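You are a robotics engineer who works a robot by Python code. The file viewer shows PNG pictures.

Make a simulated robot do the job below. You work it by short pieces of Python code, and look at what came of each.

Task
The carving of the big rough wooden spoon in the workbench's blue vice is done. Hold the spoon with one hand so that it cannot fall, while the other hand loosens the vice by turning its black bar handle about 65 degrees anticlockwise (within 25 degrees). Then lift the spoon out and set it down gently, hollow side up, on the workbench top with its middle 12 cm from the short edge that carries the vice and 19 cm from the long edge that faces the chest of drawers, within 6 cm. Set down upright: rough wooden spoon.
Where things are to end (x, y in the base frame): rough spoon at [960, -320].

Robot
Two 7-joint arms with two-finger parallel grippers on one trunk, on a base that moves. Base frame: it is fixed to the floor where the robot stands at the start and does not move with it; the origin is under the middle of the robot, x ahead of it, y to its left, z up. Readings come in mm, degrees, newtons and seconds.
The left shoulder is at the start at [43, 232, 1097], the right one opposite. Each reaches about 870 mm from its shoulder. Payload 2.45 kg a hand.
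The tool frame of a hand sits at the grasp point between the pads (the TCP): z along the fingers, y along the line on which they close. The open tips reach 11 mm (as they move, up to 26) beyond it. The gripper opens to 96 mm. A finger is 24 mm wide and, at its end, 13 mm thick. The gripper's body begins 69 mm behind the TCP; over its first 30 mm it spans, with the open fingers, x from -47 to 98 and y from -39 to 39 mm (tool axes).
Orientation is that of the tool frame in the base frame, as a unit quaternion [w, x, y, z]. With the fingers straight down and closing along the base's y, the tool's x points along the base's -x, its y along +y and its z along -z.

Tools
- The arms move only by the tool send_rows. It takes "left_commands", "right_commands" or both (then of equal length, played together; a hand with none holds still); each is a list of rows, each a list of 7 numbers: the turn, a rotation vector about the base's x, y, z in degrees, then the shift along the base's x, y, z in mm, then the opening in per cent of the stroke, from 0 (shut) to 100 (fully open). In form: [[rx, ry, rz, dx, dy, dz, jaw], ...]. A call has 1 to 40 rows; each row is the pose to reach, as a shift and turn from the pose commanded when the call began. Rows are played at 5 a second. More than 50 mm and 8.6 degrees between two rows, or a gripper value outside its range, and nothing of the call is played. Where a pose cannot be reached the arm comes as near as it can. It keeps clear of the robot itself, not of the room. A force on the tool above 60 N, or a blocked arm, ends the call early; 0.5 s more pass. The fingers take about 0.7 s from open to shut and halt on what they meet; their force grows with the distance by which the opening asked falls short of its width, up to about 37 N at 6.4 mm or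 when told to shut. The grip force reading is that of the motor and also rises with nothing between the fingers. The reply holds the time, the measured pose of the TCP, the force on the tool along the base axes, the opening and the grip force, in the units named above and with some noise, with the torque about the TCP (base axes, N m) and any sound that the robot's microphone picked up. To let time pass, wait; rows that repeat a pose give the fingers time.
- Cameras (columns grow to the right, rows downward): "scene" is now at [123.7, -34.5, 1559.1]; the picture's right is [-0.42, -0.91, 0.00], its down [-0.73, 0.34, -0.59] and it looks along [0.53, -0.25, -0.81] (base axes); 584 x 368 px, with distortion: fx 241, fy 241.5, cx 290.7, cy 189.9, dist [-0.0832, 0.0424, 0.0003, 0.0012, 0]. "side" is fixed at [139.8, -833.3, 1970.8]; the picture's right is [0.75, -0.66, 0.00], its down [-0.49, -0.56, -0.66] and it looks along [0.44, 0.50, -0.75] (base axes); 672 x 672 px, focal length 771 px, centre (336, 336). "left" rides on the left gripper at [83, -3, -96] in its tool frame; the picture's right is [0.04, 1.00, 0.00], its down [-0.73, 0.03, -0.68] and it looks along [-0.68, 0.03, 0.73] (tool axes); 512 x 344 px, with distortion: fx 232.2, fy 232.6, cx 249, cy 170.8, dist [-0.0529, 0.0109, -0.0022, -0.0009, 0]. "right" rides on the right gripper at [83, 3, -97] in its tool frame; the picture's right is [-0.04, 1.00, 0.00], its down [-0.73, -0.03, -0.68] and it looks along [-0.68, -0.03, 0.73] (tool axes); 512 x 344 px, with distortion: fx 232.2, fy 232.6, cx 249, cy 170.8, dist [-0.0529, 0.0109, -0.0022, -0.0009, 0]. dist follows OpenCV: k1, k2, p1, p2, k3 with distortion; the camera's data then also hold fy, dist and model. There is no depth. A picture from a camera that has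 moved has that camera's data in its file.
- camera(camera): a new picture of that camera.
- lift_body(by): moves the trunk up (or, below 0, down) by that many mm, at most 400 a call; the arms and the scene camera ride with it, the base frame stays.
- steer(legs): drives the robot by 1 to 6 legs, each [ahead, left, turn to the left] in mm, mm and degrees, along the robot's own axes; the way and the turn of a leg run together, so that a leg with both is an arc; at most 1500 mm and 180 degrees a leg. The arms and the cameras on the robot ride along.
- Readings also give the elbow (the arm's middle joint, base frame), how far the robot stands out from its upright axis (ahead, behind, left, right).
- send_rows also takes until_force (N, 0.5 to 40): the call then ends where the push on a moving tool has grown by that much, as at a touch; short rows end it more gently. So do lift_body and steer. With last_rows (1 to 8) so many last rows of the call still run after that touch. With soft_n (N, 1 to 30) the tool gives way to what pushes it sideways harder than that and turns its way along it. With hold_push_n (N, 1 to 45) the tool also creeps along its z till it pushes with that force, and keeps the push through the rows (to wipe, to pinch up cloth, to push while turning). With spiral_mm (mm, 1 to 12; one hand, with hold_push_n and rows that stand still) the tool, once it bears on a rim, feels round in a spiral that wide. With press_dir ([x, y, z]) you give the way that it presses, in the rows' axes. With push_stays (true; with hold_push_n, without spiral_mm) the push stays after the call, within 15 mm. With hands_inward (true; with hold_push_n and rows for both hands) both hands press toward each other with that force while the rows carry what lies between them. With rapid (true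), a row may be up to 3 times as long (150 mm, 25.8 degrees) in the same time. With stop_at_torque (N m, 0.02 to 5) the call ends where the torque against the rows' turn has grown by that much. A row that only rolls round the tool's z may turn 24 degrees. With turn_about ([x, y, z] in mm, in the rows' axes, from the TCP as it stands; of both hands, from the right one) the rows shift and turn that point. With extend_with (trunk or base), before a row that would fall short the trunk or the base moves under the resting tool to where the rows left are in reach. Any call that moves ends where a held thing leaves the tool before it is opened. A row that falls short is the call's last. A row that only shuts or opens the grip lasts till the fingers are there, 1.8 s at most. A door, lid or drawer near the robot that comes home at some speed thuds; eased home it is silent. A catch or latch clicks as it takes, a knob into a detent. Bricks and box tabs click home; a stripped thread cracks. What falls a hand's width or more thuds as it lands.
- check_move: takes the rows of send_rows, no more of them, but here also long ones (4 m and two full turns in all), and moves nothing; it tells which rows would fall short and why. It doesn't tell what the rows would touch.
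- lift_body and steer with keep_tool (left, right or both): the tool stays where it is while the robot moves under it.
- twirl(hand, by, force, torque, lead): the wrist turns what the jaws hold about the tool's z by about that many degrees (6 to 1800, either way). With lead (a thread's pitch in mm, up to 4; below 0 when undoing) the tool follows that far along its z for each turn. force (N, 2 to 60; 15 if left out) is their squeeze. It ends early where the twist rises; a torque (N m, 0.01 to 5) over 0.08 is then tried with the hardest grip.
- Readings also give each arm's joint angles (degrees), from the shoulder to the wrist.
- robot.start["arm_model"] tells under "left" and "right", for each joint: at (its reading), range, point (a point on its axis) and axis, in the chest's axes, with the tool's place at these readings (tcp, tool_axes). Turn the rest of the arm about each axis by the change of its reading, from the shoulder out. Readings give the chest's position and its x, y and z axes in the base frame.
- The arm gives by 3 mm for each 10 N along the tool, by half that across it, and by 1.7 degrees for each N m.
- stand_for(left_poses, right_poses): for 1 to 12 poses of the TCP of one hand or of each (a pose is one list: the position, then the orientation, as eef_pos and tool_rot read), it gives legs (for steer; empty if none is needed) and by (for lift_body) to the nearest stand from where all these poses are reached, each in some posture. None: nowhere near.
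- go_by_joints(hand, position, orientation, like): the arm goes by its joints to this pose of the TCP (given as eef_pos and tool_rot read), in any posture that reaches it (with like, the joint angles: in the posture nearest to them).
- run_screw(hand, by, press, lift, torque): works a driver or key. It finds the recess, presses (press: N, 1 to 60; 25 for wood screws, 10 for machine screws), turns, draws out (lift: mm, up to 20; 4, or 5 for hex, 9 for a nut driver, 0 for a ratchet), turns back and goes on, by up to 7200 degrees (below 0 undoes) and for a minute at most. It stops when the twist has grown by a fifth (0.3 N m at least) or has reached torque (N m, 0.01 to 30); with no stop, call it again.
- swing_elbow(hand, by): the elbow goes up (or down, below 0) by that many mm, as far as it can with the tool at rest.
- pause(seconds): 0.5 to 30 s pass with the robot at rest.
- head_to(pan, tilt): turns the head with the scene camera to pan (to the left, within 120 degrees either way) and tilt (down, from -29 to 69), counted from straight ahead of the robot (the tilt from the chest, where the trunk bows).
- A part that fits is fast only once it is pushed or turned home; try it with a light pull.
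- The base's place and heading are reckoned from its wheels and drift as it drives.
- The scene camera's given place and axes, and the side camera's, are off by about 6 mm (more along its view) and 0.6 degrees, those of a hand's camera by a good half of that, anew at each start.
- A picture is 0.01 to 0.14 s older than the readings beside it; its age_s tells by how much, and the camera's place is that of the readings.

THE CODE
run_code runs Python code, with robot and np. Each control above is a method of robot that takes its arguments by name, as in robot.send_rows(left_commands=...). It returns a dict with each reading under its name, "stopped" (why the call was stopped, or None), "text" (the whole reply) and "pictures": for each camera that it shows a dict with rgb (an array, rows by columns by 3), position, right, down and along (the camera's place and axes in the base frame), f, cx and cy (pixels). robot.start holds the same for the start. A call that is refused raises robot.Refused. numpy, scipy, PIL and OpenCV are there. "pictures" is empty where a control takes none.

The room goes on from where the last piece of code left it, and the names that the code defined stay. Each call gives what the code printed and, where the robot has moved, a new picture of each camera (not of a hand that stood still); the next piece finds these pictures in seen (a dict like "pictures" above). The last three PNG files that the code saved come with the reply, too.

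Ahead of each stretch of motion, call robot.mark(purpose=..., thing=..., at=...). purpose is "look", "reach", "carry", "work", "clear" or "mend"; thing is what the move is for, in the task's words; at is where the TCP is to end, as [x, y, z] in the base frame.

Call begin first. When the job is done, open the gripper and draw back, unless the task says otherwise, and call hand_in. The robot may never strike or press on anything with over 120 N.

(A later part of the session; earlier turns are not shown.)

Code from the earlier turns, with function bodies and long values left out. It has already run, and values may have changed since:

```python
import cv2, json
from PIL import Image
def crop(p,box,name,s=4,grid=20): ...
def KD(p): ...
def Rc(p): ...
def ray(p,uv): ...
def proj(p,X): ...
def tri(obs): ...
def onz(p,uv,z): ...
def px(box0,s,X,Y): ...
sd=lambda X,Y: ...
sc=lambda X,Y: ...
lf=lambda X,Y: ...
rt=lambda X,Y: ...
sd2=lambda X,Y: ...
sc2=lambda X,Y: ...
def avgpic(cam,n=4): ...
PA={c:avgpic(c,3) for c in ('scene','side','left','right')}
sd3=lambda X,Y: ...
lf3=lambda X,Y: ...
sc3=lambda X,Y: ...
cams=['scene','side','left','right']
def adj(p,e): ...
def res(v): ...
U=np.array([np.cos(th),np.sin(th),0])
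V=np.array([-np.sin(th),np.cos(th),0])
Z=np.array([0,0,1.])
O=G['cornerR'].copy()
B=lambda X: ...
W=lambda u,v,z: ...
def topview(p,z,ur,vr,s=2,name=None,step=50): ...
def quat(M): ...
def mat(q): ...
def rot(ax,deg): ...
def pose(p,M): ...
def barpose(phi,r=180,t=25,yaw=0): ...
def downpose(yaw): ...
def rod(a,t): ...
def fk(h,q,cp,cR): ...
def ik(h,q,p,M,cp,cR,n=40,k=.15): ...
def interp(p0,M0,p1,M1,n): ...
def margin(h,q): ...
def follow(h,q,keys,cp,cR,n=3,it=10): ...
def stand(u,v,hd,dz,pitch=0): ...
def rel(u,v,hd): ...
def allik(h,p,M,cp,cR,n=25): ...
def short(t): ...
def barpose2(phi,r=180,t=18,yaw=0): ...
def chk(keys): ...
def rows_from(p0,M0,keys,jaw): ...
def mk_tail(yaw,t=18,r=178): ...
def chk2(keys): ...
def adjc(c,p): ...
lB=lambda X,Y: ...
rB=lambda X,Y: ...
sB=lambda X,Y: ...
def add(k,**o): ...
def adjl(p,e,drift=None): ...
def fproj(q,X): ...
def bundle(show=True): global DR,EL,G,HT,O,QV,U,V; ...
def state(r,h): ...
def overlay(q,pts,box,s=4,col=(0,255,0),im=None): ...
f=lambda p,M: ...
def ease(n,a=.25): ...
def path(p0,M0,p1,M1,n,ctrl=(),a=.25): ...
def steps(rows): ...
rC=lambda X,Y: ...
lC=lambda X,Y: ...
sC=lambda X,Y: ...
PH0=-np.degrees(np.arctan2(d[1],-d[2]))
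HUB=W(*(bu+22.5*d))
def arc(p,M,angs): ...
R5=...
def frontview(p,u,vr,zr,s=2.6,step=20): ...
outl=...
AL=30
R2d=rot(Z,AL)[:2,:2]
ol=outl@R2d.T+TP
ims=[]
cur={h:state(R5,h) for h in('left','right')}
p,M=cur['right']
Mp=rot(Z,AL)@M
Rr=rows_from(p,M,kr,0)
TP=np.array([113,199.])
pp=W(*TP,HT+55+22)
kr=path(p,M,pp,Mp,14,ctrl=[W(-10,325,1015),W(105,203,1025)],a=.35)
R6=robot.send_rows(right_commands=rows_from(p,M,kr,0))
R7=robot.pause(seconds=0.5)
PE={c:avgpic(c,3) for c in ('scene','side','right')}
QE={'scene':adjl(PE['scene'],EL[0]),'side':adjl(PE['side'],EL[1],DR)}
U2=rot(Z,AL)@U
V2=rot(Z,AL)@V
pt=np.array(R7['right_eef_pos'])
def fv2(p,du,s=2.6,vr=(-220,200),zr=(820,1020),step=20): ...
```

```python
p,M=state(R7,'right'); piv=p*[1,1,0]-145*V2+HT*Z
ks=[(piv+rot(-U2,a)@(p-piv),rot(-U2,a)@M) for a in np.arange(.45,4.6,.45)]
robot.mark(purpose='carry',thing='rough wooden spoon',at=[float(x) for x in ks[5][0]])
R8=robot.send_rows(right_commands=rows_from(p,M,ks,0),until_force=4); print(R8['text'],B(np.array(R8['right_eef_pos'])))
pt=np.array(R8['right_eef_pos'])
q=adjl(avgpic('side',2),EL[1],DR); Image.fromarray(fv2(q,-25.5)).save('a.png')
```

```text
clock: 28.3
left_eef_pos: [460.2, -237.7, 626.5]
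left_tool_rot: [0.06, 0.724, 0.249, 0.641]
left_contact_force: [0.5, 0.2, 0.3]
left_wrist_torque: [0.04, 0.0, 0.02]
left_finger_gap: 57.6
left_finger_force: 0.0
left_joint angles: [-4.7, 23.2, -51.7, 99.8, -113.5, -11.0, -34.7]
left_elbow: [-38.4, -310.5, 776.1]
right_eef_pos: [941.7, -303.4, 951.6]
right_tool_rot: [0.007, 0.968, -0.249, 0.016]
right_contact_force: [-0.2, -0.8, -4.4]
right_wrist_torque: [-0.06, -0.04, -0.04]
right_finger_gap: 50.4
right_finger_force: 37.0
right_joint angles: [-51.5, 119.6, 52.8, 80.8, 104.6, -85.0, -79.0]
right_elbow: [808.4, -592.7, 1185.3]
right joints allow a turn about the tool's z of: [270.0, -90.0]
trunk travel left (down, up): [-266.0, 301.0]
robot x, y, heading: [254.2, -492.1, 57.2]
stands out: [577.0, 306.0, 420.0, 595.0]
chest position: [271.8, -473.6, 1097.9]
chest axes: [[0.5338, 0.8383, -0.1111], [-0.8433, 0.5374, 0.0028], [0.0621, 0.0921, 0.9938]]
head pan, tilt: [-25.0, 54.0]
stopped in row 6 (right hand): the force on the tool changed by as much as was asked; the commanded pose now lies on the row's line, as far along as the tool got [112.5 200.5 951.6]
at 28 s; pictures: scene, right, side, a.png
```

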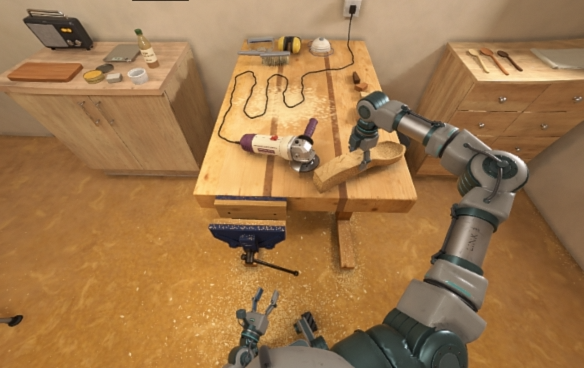

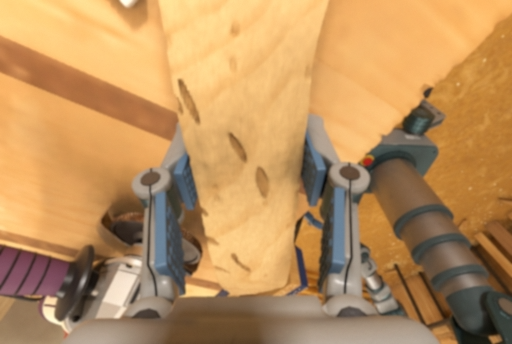

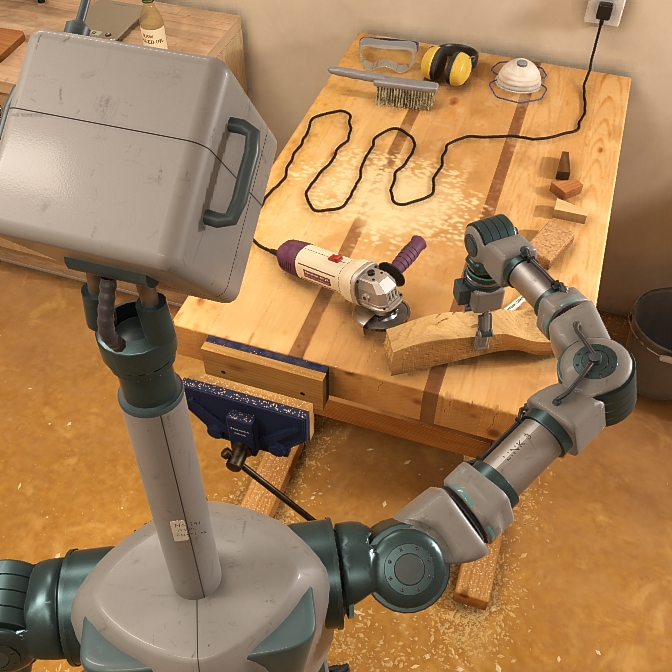

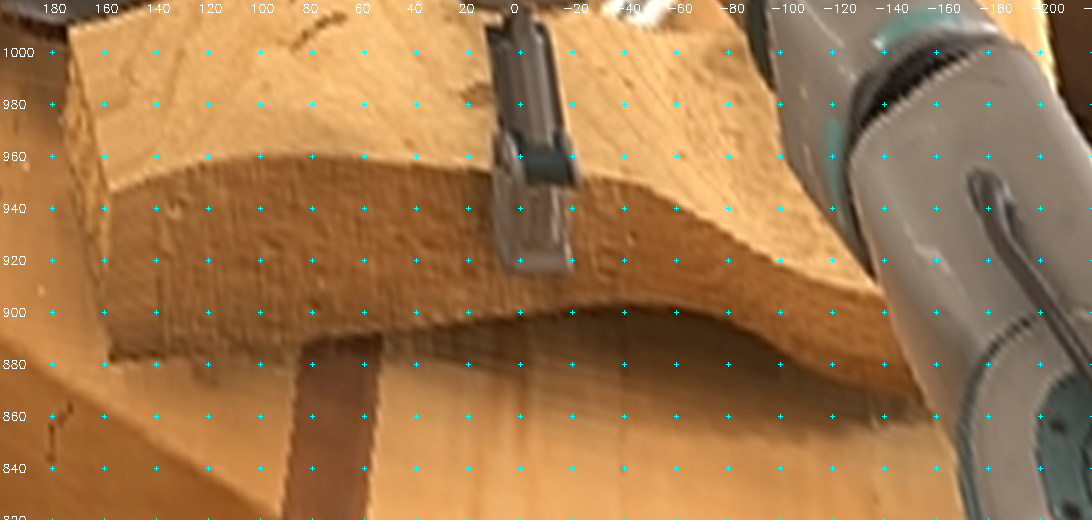

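```python
p,M=state(R8,'right'); p1=p-1.2*Z; pe=W(-20,200,1090)
ks=[(p1,M)]*4+path(p1,M,pe,M,9,ctrl=[p1+135*Z],a=.35)
Rr=rows_from(p,M,ks,[0,54,64,78]+[85]*9)
c=robot.check_move(right_commands=Rr); print(c['text'],steps(Rr),[B(k[0]).round().tolist() for k in ks[4:]])
if 'short' not in c['text']:
    robot.mark(purpose='clear',thing='rough wooden spoon',at=[float(x) for x in pe])
    R9=robot.send_rows(right_commands=Rr); print(R9['text'])
```

```text
every row is in reach (np.float64(0.0), np.float64(32.366100242899655)) [[112.0, 200.0, 958.0], [111.0, 200.0, 980.0], [104.0, 200.0, 1010.0], [90.0, 200.0, 1040.0], [68.0, 200.0, 1063.0], [40.0, 200.0, 1079.0], [10.0, 200.0, 1087.0], [-12.0, 200.0, 1090.0], [-20.0, 200.0, 1090.0]]
clock: 31.4
left_eef_pos: [459.9, -237.7, 626.5]
left_tool_rot: [0.061, 0.724, 0.249, 0.641]
left_contact_force: [0.1, -0.3, 0.4]
left_wrist_torque: [-0.01, 0.01, 0.01]
left_finger_gap: 57.6
left_finger_force: 0.1
left_joint angles: [-4.8, 23.0, -51.4, 99.9, -113.4, -10.6, -34.9]
left_elbow: [-37.4, -311.0, 775.3]
right_eef_pos: [826.5, -370.8, 1089.8]
right_tool_rot: [0.005, 0.969, -0.248, 0.016]
right_contact_force: [0.3, 0.5, -0.9]
right_wrist_torque: [0.01, 0.0, 0.0]
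right_finger_gap: 81.5
right_finger_force: 0.0
right_joint angles: [-27.8, 110.5, 56.7, 104.6, 110.4, -105.9, -61.8]
right_elbow: [788.8, -672.6, 1205.4]
right joints allow a turn about the tool's z of: [240.0, -110.0]
trunk travel left (down, up): [-266.0, 301.0]
robot x, y, heading: [254.2, -492.1, 57.2]
stands out: [474.0, 306.0, 420.0, 622.0]
chest position: [270.6, -473.4, 1096.5]
chest axes: [[0.5339, 0.8383, -0.1109], [-0.8433, 0.5374, 0.002], [0.0613, 0.0925, 0.9938]]
head pan, tilt: [-25.0, 54.0]
at 31 s; pictures: scene, right, side
```

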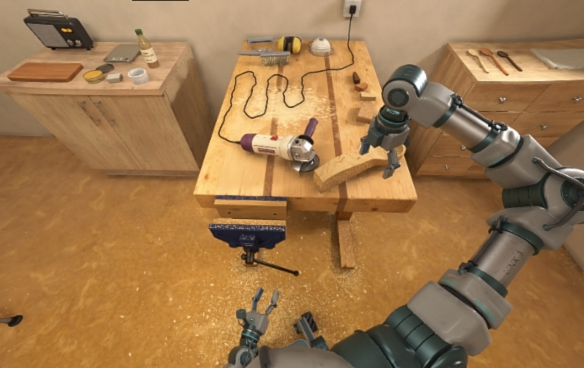

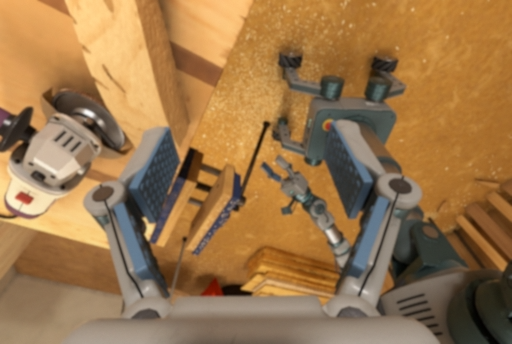

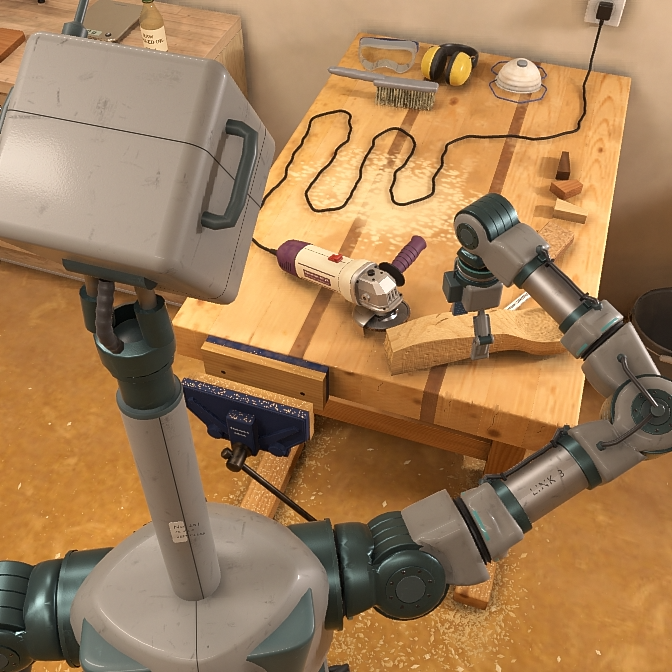

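```python
PF={c:avgpic(c,2) for c in cams}
QF={c:adjl(PF[c],EL[i],DR if c=='side' else None) for i,c in enumerate(cams)}
def onu(q,uv,u):
    o,d=ray(q,uv); return o+d*(u-(o-O)@U)/(d@U)
bl2,rr=tri([(QF['scene'],(296,272.7)),(QF['left'],(314,110))]); h=B(bl2)-B(HUB)
print('knob',B(bl2),rr,'turn',np.degrees(np.arctan2(-h[1],-h[2]))-PH0)
ol=outl@R2d.T+[112.5,199]; print('middle',R2d@[-6,-18]+[112.5,199],W(*(R2d@[-6,-18]+[112.5,199]),HT))
ims=[]
for w in('side','scene'):
    im=topview(QF[w],940,(-60,300),(-40,460),1.8)
    cv2.polylines(im,[np.int32(np.c_[(460-ol[:,1])*1.8,(300-ol[:,0])*1.8])],True,(0,160,0),1); ims.append(im)
Image.fromarray(np.vstack(ims)).save('a.png')
Image.fromarray(np.hstack([PA['side']['rgb'][20:460,230:640],PF['side']['rgb'][20:460,230:640]])).save('b.png')
Image.fromarray(PF['left']['rgb']).save('c.png')
```

```text
knob [-175.4  397.6  608.6] [[0.1, 0.2], [-0.5, -0.7]] turn 65.30614571005736
middle [116.3 180.4] [ 955.3 -318.7  879.7]
at 31 s; pictures: a.png, b.png, c.png
```

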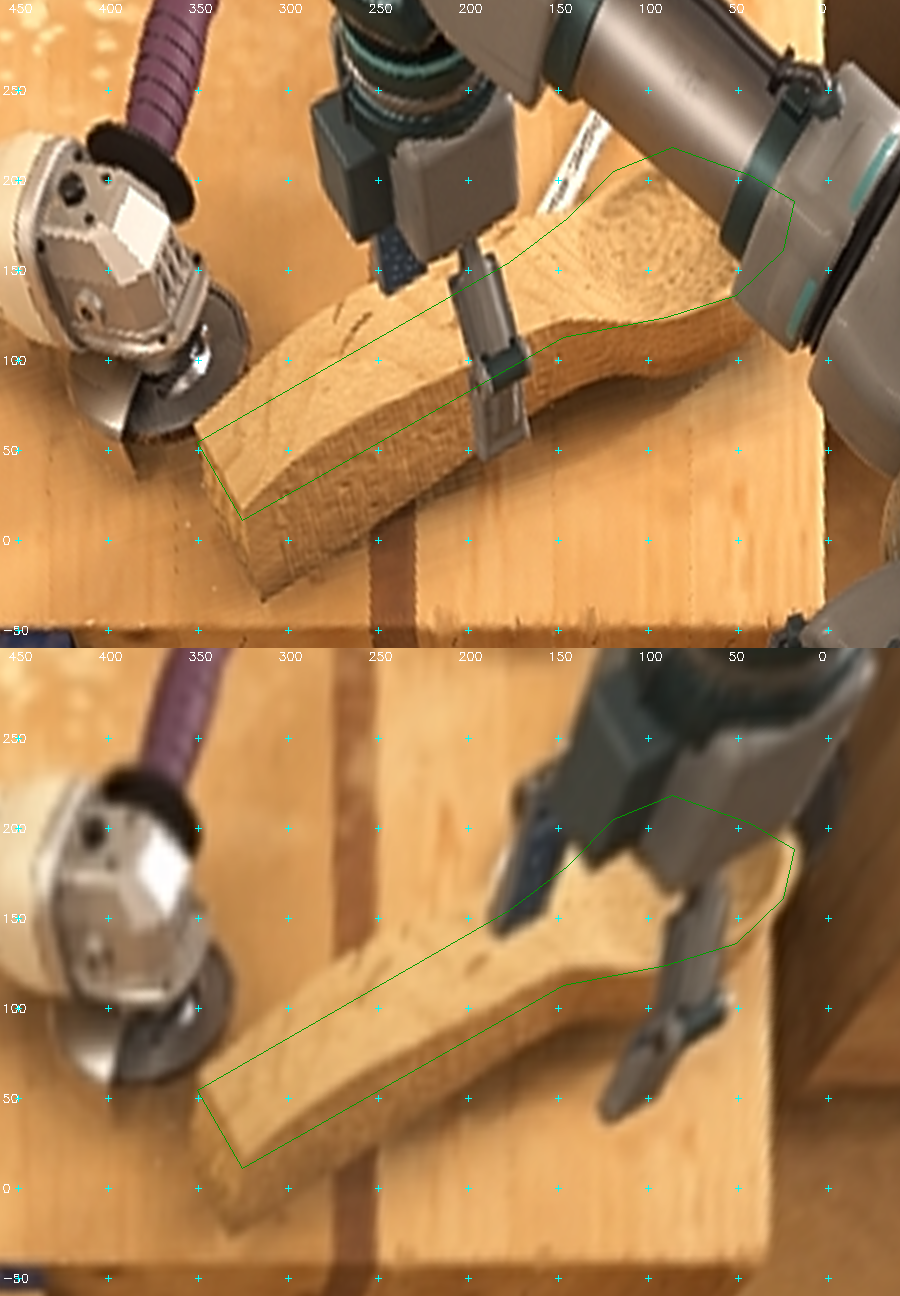

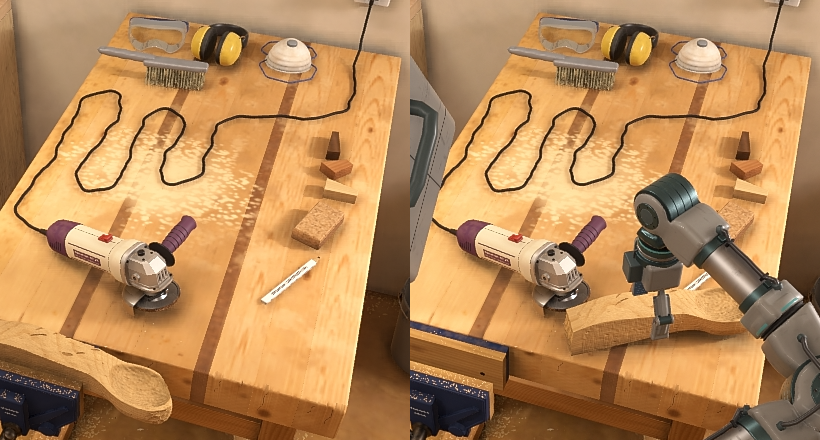

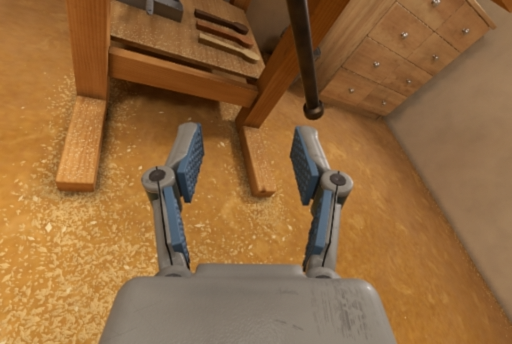

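Request:
hand_in()

```text
Handed in.
```

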